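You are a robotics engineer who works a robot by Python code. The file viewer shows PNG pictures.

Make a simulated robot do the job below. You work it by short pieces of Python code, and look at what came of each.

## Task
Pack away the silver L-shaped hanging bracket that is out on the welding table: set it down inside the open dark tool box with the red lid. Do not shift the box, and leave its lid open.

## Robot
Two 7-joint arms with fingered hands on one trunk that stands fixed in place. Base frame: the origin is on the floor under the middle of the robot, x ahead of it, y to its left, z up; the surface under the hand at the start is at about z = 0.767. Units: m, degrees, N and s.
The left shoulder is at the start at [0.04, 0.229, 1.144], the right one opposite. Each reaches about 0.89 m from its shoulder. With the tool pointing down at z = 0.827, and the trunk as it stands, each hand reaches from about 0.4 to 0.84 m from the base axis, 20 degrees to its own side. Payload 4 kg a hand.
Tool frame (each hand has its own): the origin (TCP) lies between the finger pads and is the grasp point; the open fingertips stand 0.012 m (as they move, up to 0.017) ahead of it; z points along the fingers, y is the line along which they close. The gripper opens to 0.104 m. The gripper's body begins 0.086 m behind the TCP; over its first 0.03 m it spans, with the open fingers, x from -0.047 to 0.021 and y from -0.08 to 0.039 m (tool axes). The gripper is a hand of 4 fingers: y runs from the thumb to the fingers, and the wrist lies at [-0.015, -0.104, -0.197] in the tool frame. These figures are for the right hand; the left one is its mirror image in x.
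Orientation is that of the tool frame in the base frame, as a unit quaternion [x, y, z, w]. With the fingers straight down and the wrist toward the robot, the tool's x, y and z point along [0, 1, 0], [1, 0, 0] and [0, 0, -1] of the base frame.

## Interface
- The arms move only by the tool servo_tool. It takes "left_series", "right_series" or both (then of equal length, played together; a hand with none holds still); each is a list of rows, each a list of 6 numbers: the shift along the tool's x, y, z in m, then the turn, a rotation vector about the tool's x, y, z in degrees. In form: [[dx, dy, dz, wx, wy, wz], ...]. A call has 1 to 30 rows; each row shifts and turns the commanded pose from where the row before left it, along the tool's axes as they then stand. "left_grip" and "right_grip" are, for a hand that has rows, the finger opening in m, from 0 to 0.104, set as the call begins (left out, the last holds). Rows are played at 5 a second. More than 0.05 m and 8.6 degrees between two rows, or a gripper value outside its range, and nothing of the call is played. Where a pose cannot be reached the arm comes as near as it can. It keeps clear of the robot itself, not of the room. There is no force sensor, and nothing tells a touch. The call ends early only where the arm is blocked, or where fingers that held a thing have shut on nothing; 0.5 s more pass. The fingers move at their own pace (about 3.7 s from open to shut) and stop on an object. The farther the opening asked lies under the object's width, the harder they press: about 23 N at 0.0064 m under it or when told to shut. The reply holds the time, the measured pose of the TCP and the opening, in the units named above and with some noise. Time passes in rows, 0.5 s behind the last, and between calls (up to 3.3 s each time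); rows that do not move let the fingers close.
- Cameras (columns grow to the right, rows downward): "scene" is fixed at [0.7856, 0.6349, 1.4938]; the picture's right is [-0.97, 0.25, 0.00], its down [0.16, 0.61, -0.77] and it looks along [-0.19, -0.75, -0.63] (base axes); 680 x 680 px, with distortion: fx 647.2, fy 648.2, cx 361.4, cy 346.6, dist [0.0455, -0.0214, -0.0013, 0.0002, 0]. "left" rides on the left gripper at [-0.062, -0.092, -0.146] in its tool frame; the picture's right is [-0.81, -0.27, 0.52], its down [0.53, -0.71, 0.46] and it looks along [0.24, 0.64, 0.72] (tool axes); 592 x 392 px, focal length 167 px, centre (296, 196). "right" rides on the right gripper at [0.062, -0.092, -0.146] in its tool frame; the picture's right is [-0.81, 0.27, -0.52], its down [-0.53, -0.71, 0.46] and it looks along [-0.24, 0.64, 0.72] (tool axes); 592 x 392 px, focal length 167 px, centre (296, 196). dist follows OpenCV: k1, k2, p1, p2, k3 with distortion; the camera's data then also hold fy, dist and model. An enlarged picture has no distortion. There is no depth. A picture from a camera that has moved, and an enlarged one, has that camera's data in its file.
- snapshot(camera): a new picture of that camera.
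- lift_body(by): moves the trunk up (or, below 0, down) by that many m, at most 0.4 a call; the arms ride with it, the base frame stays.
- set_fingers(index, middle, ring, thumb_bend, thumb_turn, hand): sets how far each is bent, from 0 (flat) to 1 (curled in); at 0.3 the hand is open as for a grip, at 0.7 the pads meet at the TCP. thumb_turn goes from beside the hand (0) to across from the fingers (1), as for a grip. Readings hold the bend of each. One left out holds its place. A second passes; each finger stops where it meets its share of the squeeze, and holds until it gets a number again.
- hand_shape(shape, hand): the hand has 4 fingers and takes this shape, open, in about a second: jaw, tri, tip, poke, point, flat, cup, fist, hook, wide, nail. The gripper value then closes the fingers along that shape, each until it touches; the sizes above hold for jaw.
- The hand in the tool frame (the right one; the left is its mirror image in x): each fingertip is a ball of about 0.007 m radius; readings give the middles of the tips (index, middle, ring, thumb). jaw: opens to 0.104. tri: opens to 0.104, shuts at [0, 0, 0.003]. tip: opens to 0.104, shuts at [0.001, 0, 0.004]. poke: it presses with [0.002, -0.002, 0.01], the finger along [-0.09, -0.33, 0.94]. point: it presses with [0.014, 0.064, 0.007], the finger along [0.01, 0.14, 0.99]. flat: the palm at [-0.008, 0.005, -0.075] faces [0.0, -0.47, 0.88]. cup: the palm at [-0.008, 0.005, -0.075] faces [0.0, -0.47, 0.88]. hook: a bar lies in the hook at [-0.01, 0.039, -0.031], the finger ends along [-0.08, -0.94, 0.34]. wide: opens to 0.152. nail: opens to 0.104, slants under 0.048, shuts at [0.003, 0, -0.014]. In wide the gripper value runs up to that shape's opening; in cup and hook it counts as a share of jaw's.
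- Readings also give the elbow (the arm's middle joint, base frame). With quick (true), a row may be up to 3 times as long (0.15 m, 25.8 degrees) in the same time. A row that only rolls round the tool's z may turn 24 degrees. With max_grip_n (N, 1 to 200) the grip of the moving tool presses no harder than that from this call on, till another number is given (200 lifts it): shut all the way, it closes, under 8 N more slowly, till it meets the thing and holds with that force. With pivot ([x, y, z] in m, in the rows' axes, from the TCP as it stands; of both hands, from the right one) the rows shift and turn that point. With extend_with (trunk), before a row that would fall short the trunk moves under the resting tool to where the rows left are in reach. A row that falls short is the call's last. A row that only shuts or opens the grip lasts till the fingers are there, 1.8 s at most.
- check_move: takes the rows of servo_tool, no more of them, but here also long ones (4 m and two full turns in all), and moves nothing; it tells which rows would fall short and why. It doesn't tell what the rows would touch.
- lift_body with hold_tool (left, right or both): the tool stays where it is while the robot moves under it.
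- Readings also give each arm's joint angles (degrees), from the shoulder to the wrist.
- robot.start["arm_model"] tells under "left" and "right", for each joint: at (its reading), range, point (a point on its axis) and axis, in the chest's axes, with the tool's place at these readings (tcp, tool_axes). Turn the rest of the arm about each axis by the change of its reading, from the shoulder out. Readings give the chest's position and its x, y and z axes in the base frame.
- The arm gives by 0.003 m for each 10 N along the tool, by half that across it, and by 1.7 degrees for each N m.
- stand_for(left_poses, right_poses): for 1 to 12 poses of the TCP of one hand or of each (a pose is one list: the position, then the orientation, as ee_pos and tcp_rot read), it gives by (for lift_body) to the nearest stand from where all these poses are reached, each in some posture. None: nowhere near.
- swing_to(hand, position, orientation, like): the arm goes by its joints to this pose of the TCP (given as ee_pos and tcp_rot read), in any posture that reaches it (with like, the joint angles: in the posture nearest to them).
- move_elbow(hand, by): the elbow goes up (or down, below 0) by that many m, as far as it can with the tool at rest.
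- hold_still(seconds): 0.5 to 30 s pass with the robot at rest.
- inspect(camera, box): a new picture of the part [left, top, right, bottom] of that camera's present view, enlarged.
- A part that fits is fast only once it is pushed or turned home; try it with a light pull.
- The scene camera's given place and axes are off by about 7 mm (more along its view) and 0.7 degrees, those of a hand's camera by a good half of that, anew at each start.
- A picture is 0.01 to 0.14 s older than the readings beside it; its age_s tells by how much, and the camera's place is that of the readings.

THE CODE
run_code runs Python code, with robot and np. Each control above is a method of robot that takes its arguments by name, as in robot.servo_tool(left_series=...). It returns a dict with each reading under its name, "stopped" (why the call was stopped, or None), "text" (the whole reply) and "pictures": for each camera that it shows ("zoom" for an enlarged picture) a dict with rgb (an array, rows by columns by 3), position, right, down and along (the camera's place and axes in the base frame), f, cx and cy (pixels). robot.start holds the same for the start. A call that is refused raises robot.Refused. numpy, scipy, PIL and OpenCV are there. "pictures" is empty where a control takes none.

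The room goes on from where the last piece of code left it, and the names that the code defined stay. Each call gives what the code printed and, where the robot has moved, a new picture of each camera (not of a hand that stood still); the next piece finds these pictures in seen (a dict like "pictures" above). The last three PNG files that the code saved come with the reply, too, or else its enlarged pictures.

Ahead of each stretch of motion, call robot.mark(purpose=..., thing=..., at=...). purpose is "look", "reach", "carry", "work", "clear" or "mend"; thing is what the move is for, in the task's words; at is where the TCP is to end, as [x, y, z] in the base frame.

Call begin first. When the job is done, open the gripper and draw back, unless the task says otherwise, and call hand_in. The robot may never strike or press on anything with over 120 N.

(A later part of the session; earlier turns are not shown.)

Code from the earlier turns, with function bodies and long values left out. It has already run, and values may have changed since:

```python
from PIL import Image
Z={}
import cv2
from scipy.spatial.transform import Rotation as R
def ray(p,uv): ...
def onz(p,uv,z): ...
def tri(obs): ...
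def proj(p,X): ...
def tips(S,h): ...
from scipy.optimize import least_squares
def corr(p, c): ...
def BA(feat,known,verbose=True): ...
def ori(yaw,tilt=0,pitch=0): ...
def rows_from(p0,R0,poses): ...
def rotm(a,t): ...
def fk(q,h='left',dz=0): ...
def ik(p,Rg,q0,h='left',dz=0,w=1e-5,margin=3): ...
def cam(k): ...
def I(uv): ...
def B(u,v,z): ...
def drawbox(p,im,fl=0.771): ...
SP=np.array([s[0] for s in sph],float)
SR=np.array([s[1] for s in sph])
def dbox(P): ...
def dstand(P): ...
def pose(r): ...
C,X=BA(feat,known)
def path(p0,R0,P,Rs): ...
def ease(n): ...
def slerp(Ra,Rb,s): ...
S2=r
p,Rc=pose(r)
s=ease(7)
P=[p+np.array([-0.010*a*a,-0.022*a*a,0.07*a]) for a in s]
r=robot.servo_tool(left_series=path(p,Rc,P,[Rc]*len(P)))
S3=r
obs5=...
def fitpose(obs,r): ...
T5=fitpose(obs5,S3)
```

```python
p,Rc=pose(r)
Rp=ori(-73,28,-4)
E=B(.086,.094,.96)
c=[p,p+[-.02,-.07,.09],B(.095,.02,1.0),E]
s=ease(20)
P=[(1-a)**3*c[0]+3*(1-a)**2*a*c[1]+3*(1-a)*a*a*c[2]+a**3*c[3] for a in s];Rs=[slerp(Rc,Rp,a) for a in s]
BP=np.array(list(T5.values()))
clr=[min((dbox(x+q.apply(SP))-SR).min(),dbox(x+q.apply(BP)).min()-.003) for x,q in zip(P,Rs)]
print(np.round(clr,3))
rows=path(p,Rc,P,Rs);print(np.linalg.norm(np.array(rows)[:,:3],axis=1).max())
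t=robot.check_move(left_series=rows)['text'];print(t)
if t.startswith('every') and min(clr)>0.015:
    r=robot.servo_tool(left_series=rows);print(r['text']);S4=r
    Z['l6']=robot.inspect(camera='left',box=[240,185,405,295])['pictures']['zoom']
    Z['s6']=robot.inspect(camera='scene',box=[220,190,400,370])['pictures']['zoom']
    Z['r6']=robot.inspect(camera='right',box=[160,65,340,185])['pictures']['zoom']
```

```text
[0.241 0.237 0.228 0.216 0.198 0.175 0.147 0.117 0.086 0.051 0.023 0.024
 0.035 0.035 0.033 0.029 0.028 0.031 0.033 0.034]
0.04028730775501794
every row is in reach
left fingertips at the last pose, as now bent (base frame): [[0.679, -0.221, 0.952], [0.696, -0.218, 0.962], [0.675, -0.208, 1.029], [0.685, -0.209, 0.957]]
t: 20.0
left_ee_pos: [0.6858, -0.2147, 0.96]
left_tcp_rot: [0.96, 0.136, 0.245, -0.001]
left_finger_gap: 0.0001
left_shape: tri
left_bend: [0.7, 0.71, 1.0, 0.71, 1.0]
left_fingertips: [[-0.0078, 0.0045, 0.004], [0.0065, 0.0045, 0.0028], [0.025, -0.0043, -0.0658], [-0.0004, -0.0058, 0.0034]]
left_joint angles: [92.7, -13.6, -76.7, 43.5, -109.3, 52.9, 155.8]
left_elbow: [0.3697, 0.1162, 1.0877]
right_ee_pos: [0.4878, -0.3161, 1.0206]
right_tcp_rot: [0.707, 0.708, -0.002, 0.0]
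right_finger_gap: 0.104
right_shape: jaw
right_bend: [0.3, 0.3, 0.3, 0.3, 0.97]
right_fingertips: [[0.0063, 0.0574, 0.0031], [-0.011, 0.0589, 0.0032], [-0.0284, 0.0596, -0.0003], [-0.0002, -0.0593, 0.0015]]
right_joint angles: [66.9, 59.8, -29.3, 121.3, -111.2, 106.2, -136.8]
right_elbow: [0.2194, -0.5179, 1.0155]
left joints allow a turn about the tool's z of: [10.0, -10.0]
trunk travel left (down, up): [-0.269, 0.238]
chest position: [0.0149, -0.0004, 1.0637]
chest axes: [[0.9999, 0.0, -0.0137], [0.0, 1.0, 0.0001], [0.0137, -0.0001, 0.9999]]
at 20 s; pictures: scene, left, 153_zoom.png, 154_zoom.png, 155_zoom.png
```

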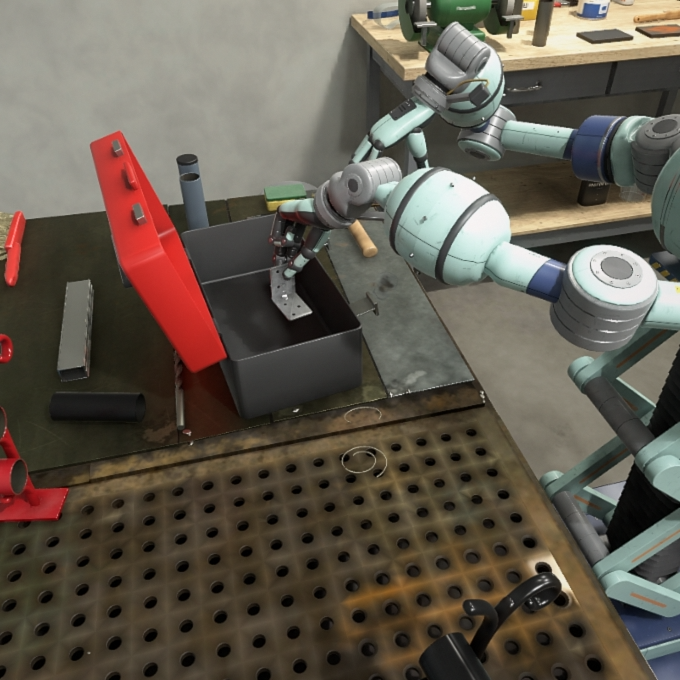

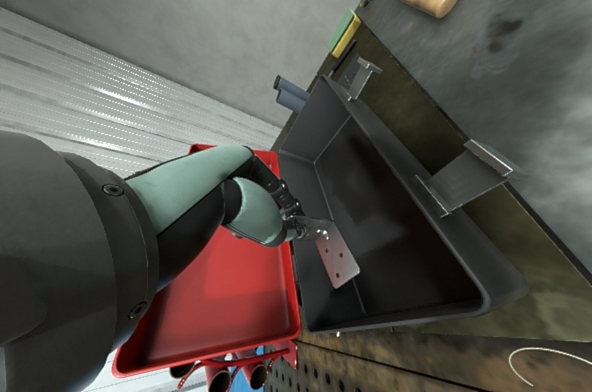

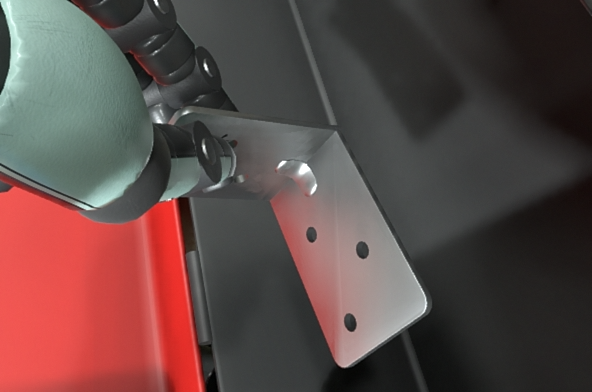

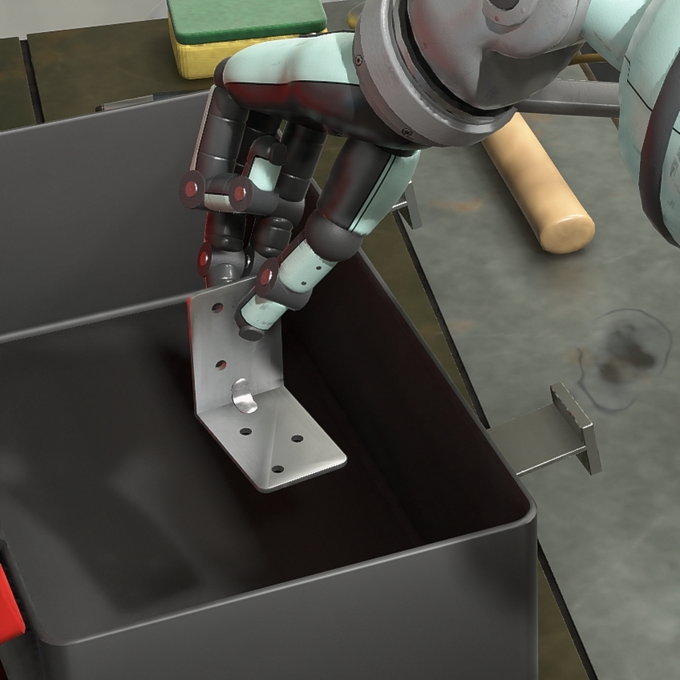

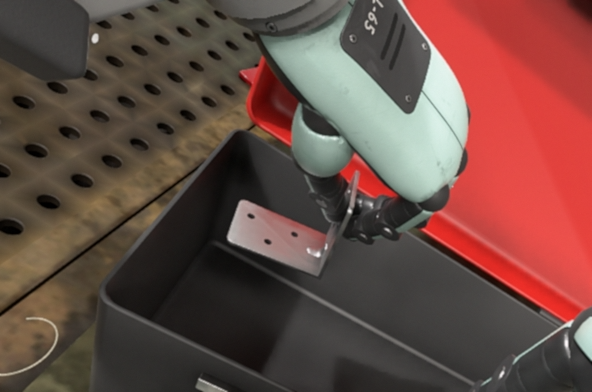

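```python
obs6={'corA':dict(l6=(335,129),s6=(285,386),r6=(318,275)),'corB':dict(l6=(271,199),s6=(199,414)),
'h1':dict(l6=(362.5,250),s6=(297,438.5),r6=(268,242)),'h2':dict(l6=(311.5,234.5),s6=(246,431.5),r6=(294,234.5)),'h3':dict(l6=(350,322),s6=(278,469),r6=(251,216))}
T6=fitpose(obs6,S4)
Z['l7']=robot.inspect(camera='left',box=[230,60,592,345])['pictures']['zoom']
Z['r7']=robot.inspect(camera='right',box=[90,10,360,225])['pictures']['zoom']
p,Rc=pose(S4)
for k in ('l7','r7','s6'):
    im=(255*(Z[k]['rgb']/255.)**0.65).astype(np.uint8);c=cam(k);drawbox(c,im)
    if k!='l7':
        for x,rr in zip(p+Rc.apply(SP),SR): cv2.circle(im,I(proj(c,x)),int(rr*c['f']/((x-c['position'])@c['along'])),(255,0,255),1)
    Image.fromarray(im).resize((im.shape[1]*3//2,im.shape[0]*3//2),Image.LANCZOS).save(k+'.png')
```

```text
[ 0.002   0.0004 -0.0003] [-0.8582 -1.9232 -0.7921] rms 0.5512421458753733
topA [-0.0127 -0.0051  0.0135]
topB [0.0254 0.0058 0.0127]
corA [-0.0123 -0.0078 -0.0449]
corB [ 0.0254  0.0038 -0.0448]
endA [-0.0286  0.048  -0.0476]
endB [ 0.0097  0.0591 -0.0482]
h1 [-0.0108  0.0295 -0.0462]
h2 [ 0.0085  0.0201 -0.0454]
h3 [ 0.0007  0.0473 -0.047 ]
at 20 s; pictures: l7.png, r7.png, s6.png
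```

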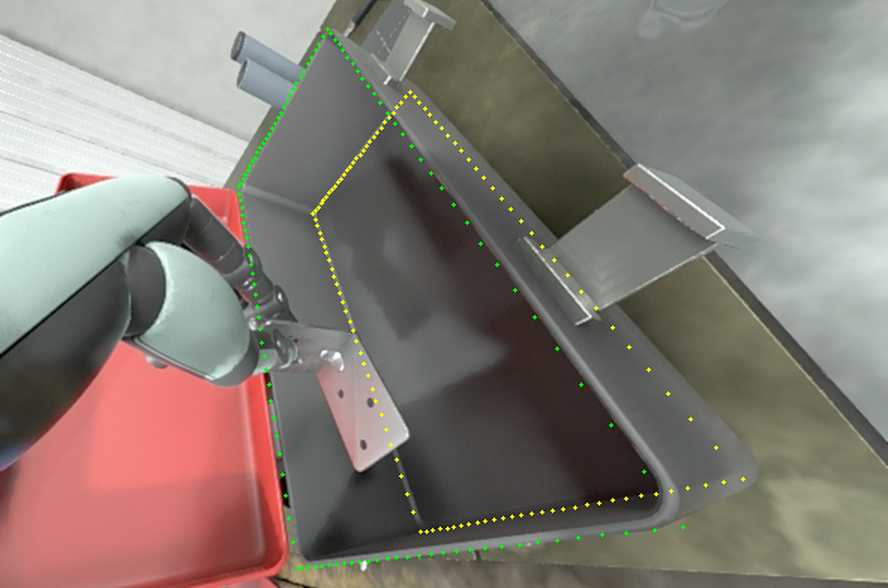

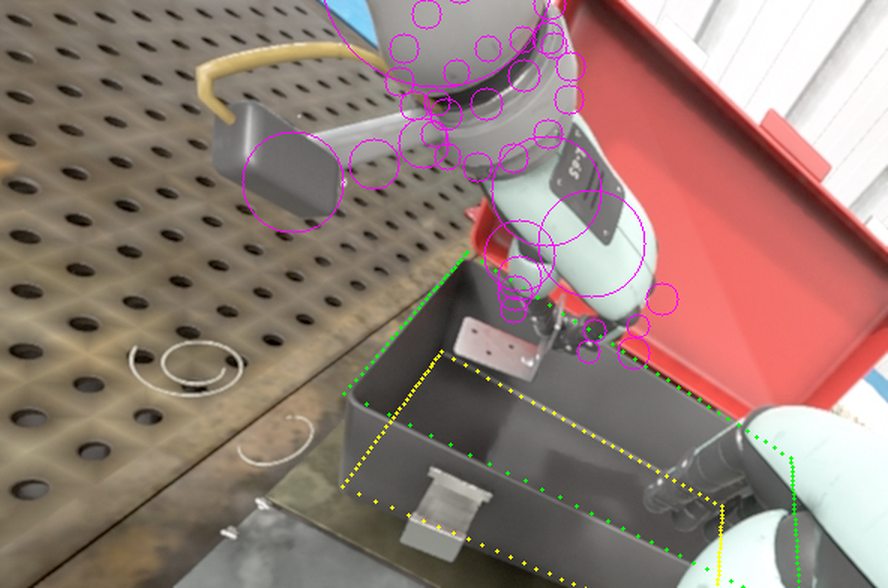

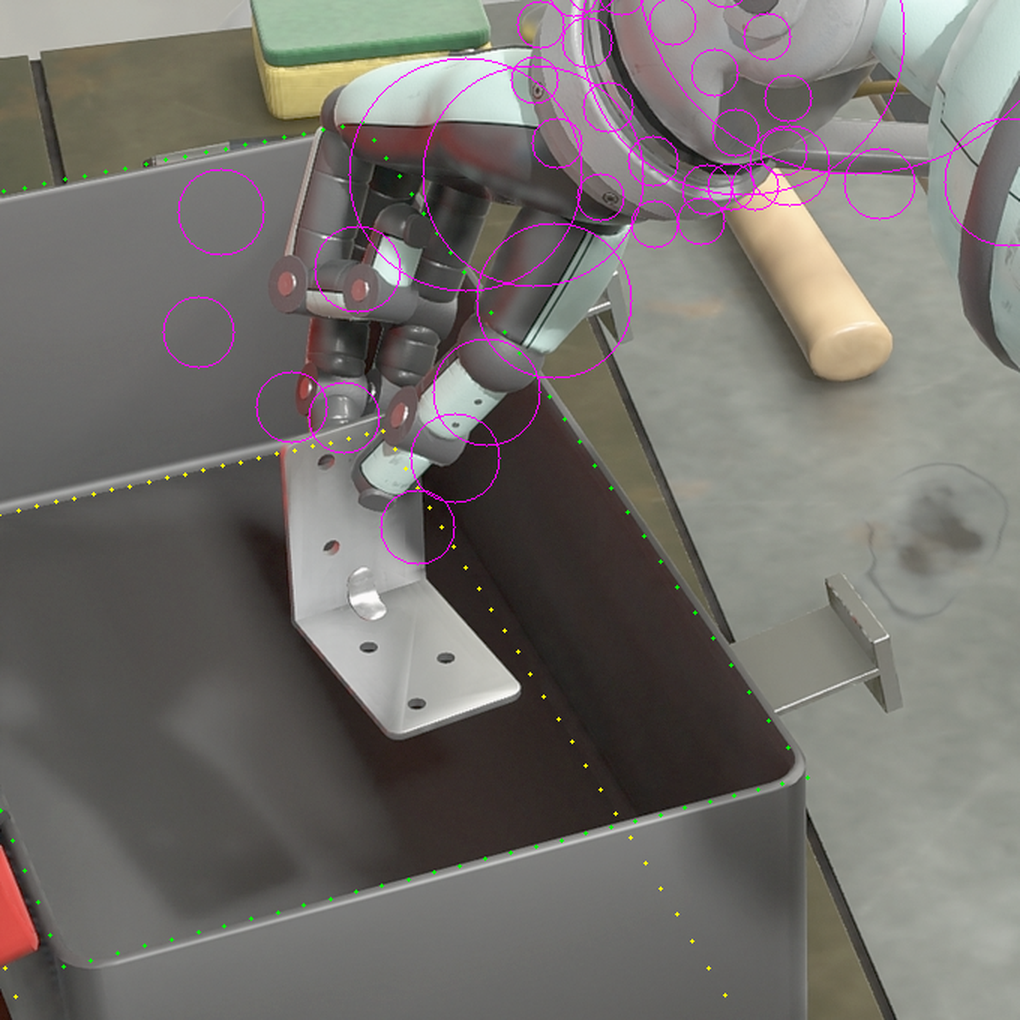

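```python
p,Rc=pose(S4);Rp=ori(-73,28,-2.5);E=B(.088,.096,.818)
s=np.sin(np.pi/2*ease(14))*.5+ease(14)*.5
P=[p+(E-p)*a for a in s];Rs=[slerp(Rc,Rp,a) for a in s];BP=np.array(list(T6.values()))
clr=[min((dbox(x+q.apply(SP))-SR).min(),dbox(x+q.apply(BP)).min()-.003) for x,q in zip(P,Rs)];print(np.round(clr,3))
rows=path(p,Rc,P,Rs)
t=robot.check_move(left_series=rows)['text'];print(t)
if t.startswith('every') and min(clr)>0.014:
    robot.mark(purpose='carry',thing='silver L-shaped hanging bracket',at=[float(a) for a in E])
    r=robot.servo_tool(left_series=rows);print(r['text']);S5=r
    Z['l8']=robot.inspect(camera='left',box=[240,185,405,295])['pictures']['zoom']
    Z['s8']=robot.inspect(camera='scene',box=[230,230,410,410])['pictures']['zoom']
    Z['r8']=robot.inspect(camera='right',box=[160,95,325,205])['pictures']['zoom']
```

```text
[0.032 0.03  0.029 0.029 0.029 0.03  0.03  0.027 0.023 0.022 0.022 0.022
 0.02  0.019]
every row is in reach
left fingertips at the last pose, as now bent (base frame): [[0.686, -0.224, 0.811], [0.698, -0.22, 0.819], [0.678, -0.212, 0.888], [0.688, -0.211, 0.815]]
t: 23.0
left_ee_pos: [0.6897, -0.2183, 0.82]
left_tcp_rot: [0.96, 0.135, 0.244, -0.015]
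left_finger_gap: 0.0001
left_shape: tri
left_bend: [0.7, 0.71, 1.0, 0.71, 1.0]
left_fingertips: [[-0.0045, 0.0062, 0.0035], [0.0082, 0.005, 0.0027], [0.025, -0.0043, -0.0658], [0.0002, -0.0061, 0.0024]]
left_joint angles: [83.6, -15.7, -90.1, 38.4, -108.1, 39.8, 157.0]
left_elbow: [0.3613, 0.1069, 1.028]
right_ee_pos: [0.4875, -0.3161, 1.0208]
right_tcp_rot: [0.707, 0.708, -0.002, 0.0]
right_finger_gap: 0.104
right_shape: jaw
right_bend: [0.3, 0.3, 0.3, 0.3, 0.97]
right_fingertips: [[0.0063, 0.0574, 0.0031], [-0.011, 0.0589, 0.0032], [-0.0284, 0.0596, -0.0003], [-0.0002, -0.0593, 0.0015]]
right_joint angles: [66.9, 59.8, -29.3, 121.3, -111.2, 106.3, -136.8]
right_elbow: [0.2194, -0.5179, 1.0155]
left joints allow a turn about the tool's z of: [0.0, -10.0]
trunk travel left (down, up): [-0.269, 0.238]
chest position: [0.0145, -0.0004, 1.0632]
chest axes: [[0.9999, 0.0, -0.0133], [0.0, 1.0, 0.0], [0.0133, 0.0, 0.9999]]
at 23 s; pictures: scene, left, 161_zoom.png, 162_zoom.png, 163_zoom.png
```

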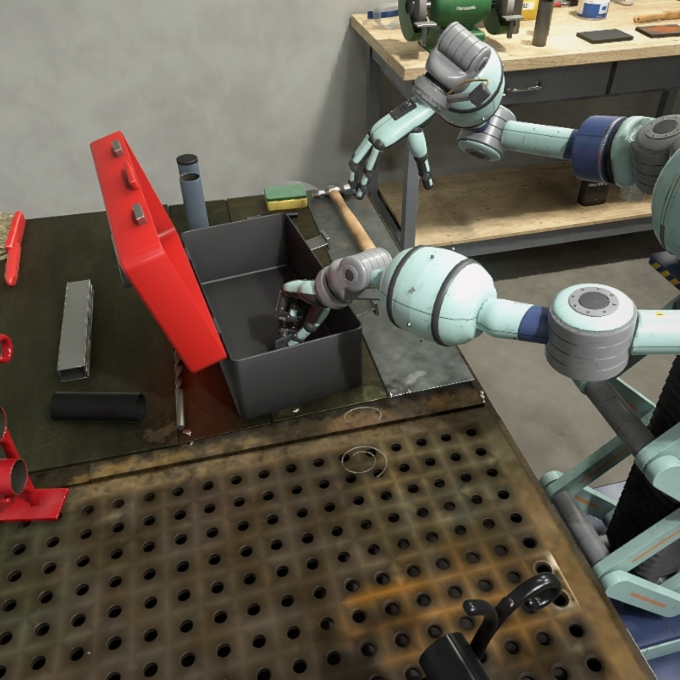

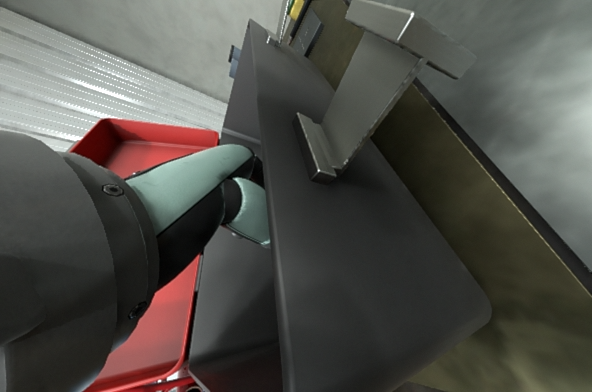

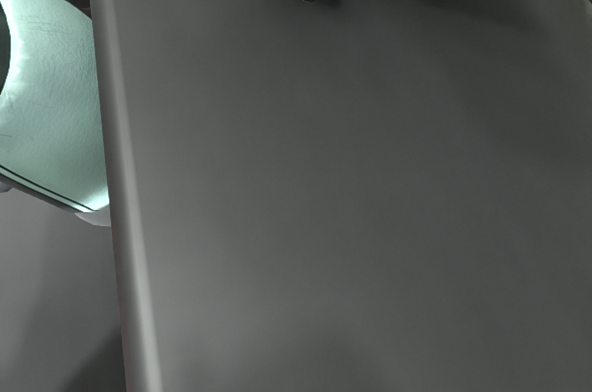

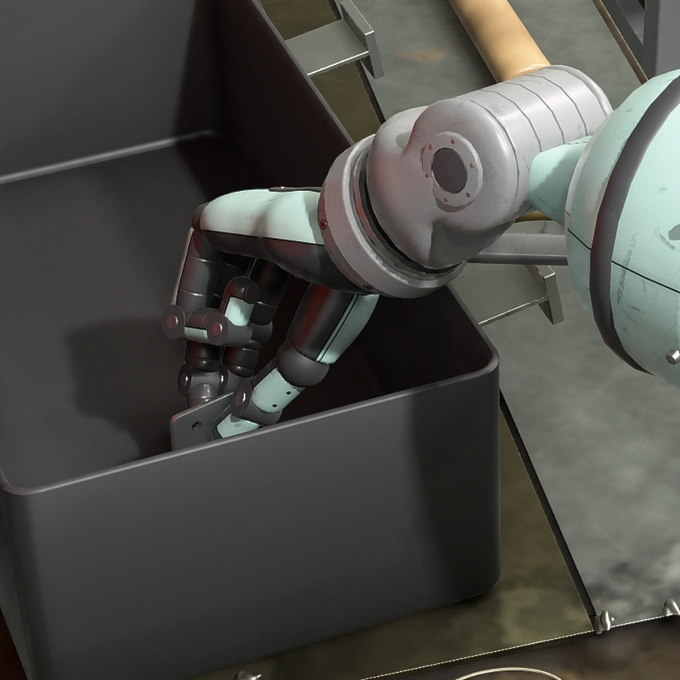

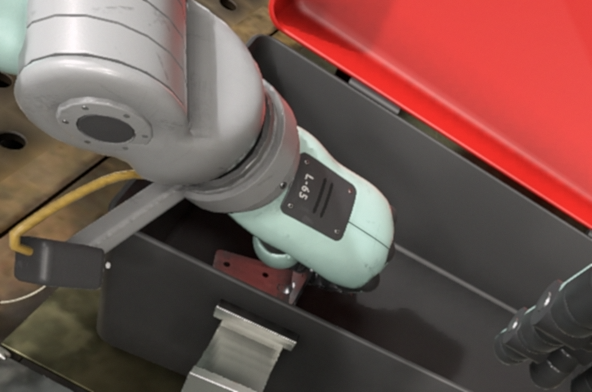

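```python
Z['r9']=robot.inspect(camera='right',box=[205,150,265,190])['pictures']['zoom']
rr=robot.inspect(camera='scene',box=[255,305,315,365]);Z['s9']=rr['pictures']['zoom'];print(rr.get('left_ee_pos'))
p,Rc=pose(S5)
for k in ('r9','s9'):
    im=(255*(Z[k]['rgb']/255.)**0.55).astype(np.uint8);c=cam(k)
    for n,x in T6.items(): cv2.circle(im,I(proj(c,p+Rc.apply(x))),2,(0,255,0),-1)
    Image.fromarray(im).save(k+'.png')
for n,x in T6.items():print(n,p+Rc.apply(x))
```

```text
None
topA [ 0.6771 -0.2238  0.8334]
topB [ 0.7151 -0.2128  0.8327]
corA [ 0.6772 -0.2249  0.775 ]
corB [ 0.7148 -0.2131  0.7752]
endA [ 0.6606 -0.1692  0.7739]
endB [ 0.6988 -0.1578  0.7733]
h1 [ 0.6784 -0.1876  0.7747]
h2 [ 0.6978 -0.1969  0.7751]
h3 [ 0.6899 -0.1697  0.7743]
at 23 s; pictures: r9.png, s9.png
```

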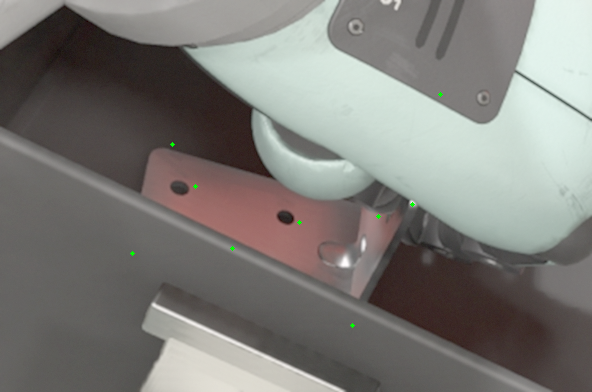

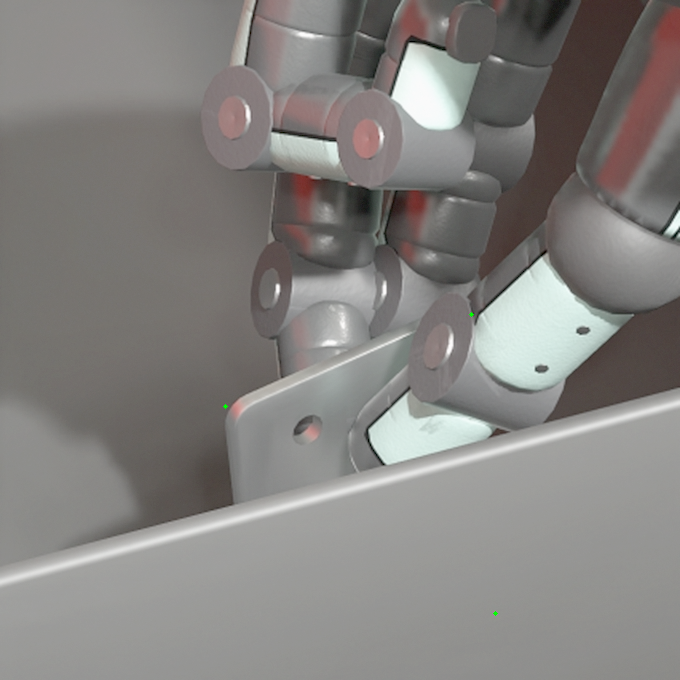

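```python
p,Rc=pose(S5)
r=robot.servo_tool(left_series=path(p,Rc,[p-[0,0,.002],p-[0,0,.0035]],[Rc]*2));print(r['left_ee_pos'],r['left_fingertips'],r['stopped'])
Z['r10']=robot.inspect(camera='right',box=[205,150,265,190])['pictures']['zoom']
END=B(.06,.05,.99)
robot.mark(purpose='clear',thing='silver L-shaped hanging bracket',at=[float(a) for a in END])
r=robot.servo_tool(left_series=[[0,0,0,0,0,0]],left_grip=0.028);print(r['left_ee_pos'],r['left_finger_gap'],r['left_fingertips'],r['stopped'])
Z['r11']=robot.inspect(camera='right',box=[205,150,265,190])['pictures']['zoom']
Z['s11']=robot.inspect(camera='scene',box=[255,305,315,365])['pictures']['zoom']
```

```text
[0.689, -0.2178, 0.8177] [[-0.0055, 0.0048, 0.0039], [0.0082, 0.005, 0.0027], [0.025, -0.0043, -0.0658], [0.0006, -0.0054, 0.002]] None
[0.69, -0.2174, 0.8137] 0.0282 [[-0.0081, 0.0202, 0.0044], [0.0093, 0.021, 0.0042], [0.0253, -0.007, -0.0564], [0.0002, -0.0225, 0.0024]] None
at 25 s; pictures: scene, left, 168_zoom.png, 170_zoom.png, 171_zoom.png
```

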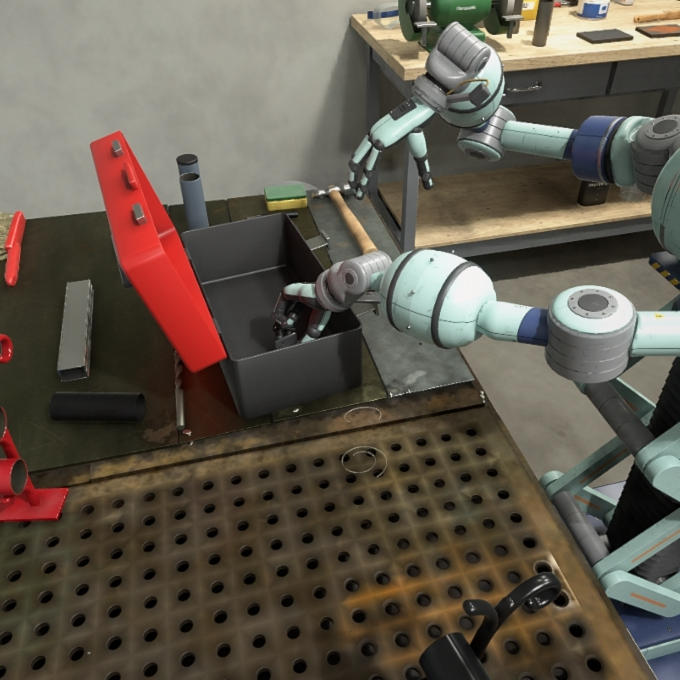

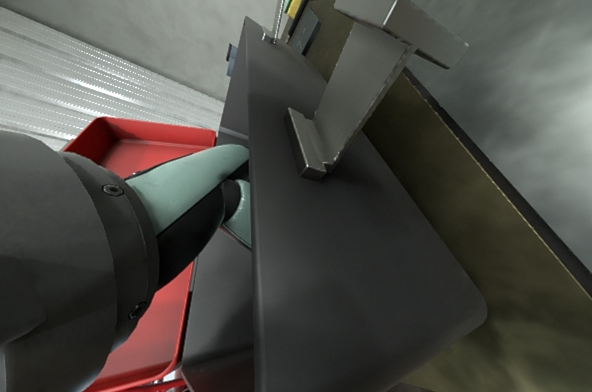

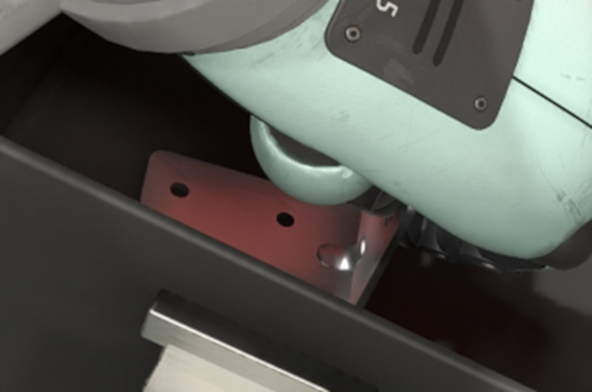

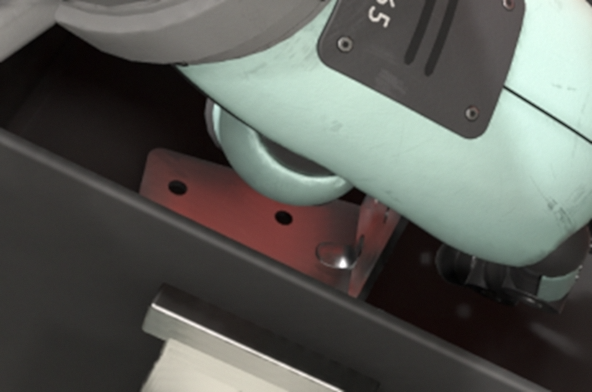

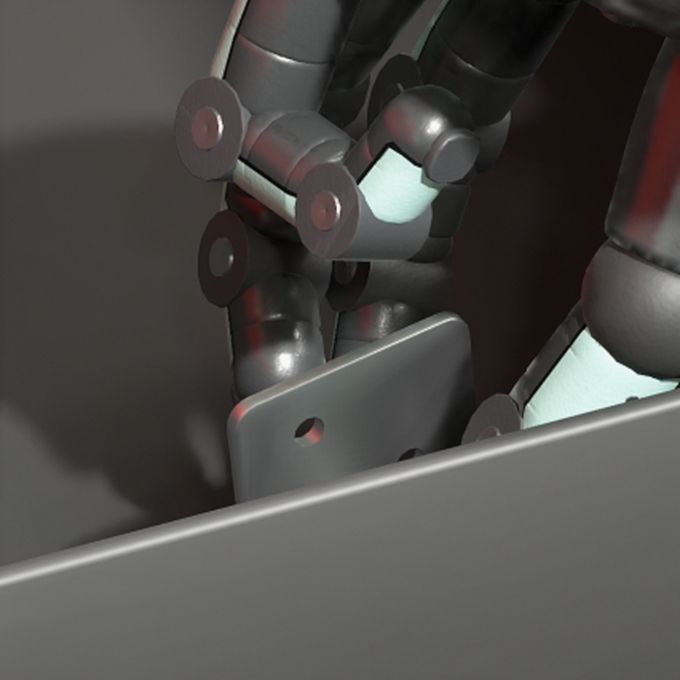

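```python
p,Rc=pose(r);END=B(.045,.035,1.03)
robot.mark(purpose='clear',thing='silver L-shaped hanging bracket',at=[float(a) for a in END])
c=[p,p+[0,0,.11],p+[0,0,.18],END]
P=[(1-a)**3*c[0]+3*(1-a)**2*a*c[1]+3*(1-a)*a*a*c[2]+a**3*c[3] for a in ease(11)]
print([round(float((dbox(x+Rc.apply(SP))-SR).min()),3) for x in P])
r=robot.servo_tool(left_series=path(p,Rc,P,[Rc]*len(P)),left_grip=0.055);print(r['left_ee_pos'],r['left_finger_gap'],r['stopped'])
a=robot.inspect(camera='scene',box=[80,120,400,440])['pictures']['zoom']['rgb']
Image.fromarray((a//2+Z['sb']['rgb']//2).astype(np.uint8)).save('blend.png')
Image.fromarray(robot.inspect(camera='right',box=[175,110,310,200])['pictures']['zoom']['rgb']).save('rfin.png')
Image.fromarray(robot.inspect(camera='left',box=[290,120,560,320])['pictures']['zoom']['rgb']).save('lfin.png')
```

```text
[0.022, 0.024, 0.035, 0.053, 0.059, 0.072, 0.079, 0.088, 0.098, 0.105, 0.108]
[0.6344, -0.1645, 1.0315] 0.0537 None
at 28 s; pictures: scene, left, blend.png, rfin.png, lfin.png
```

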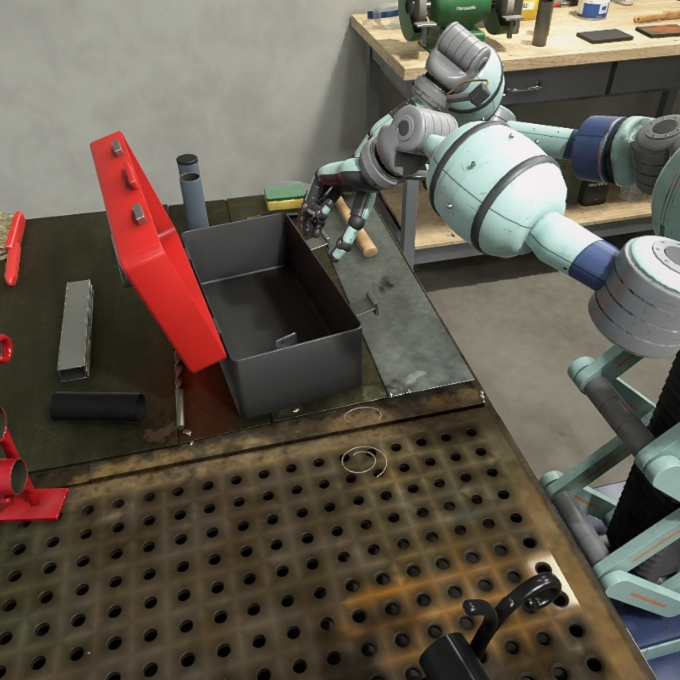

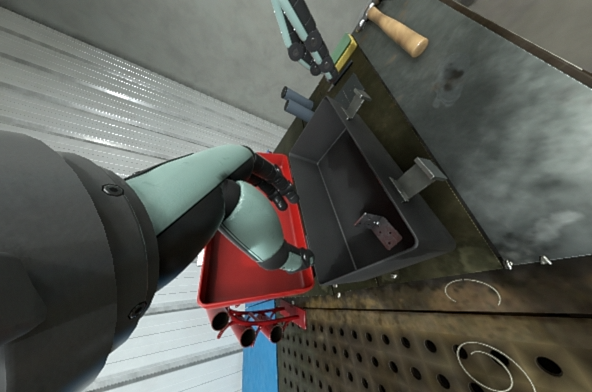

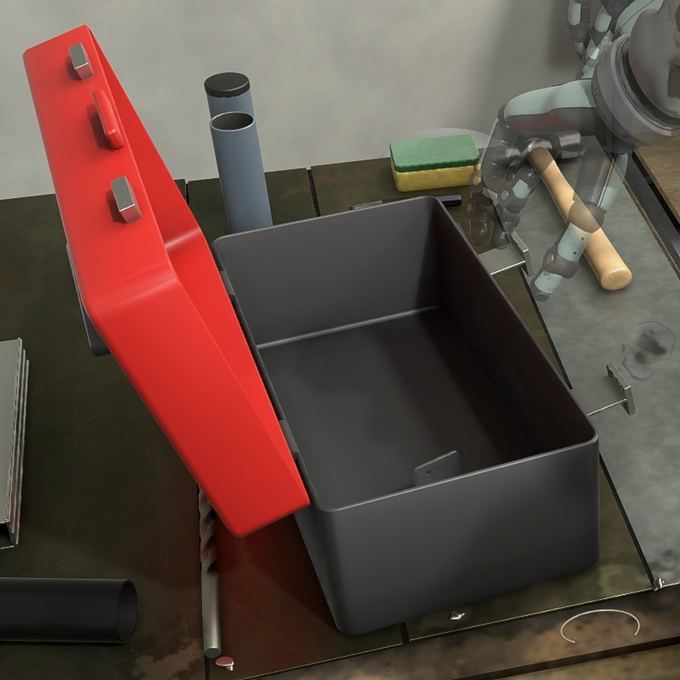

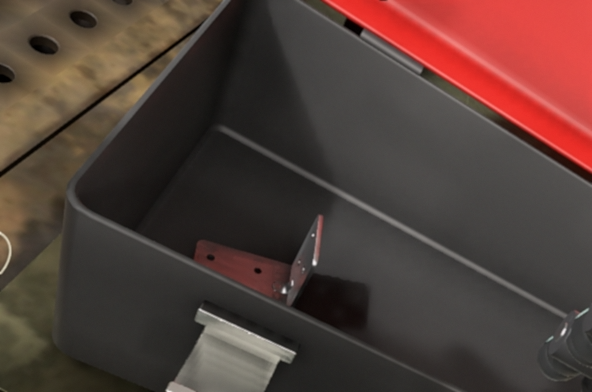

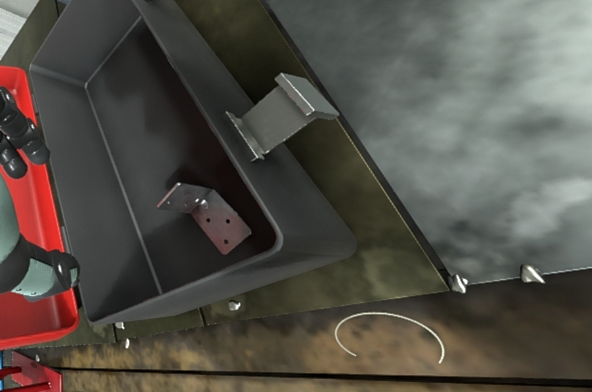

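Request:
hand_in()

```text
Handed in.
```

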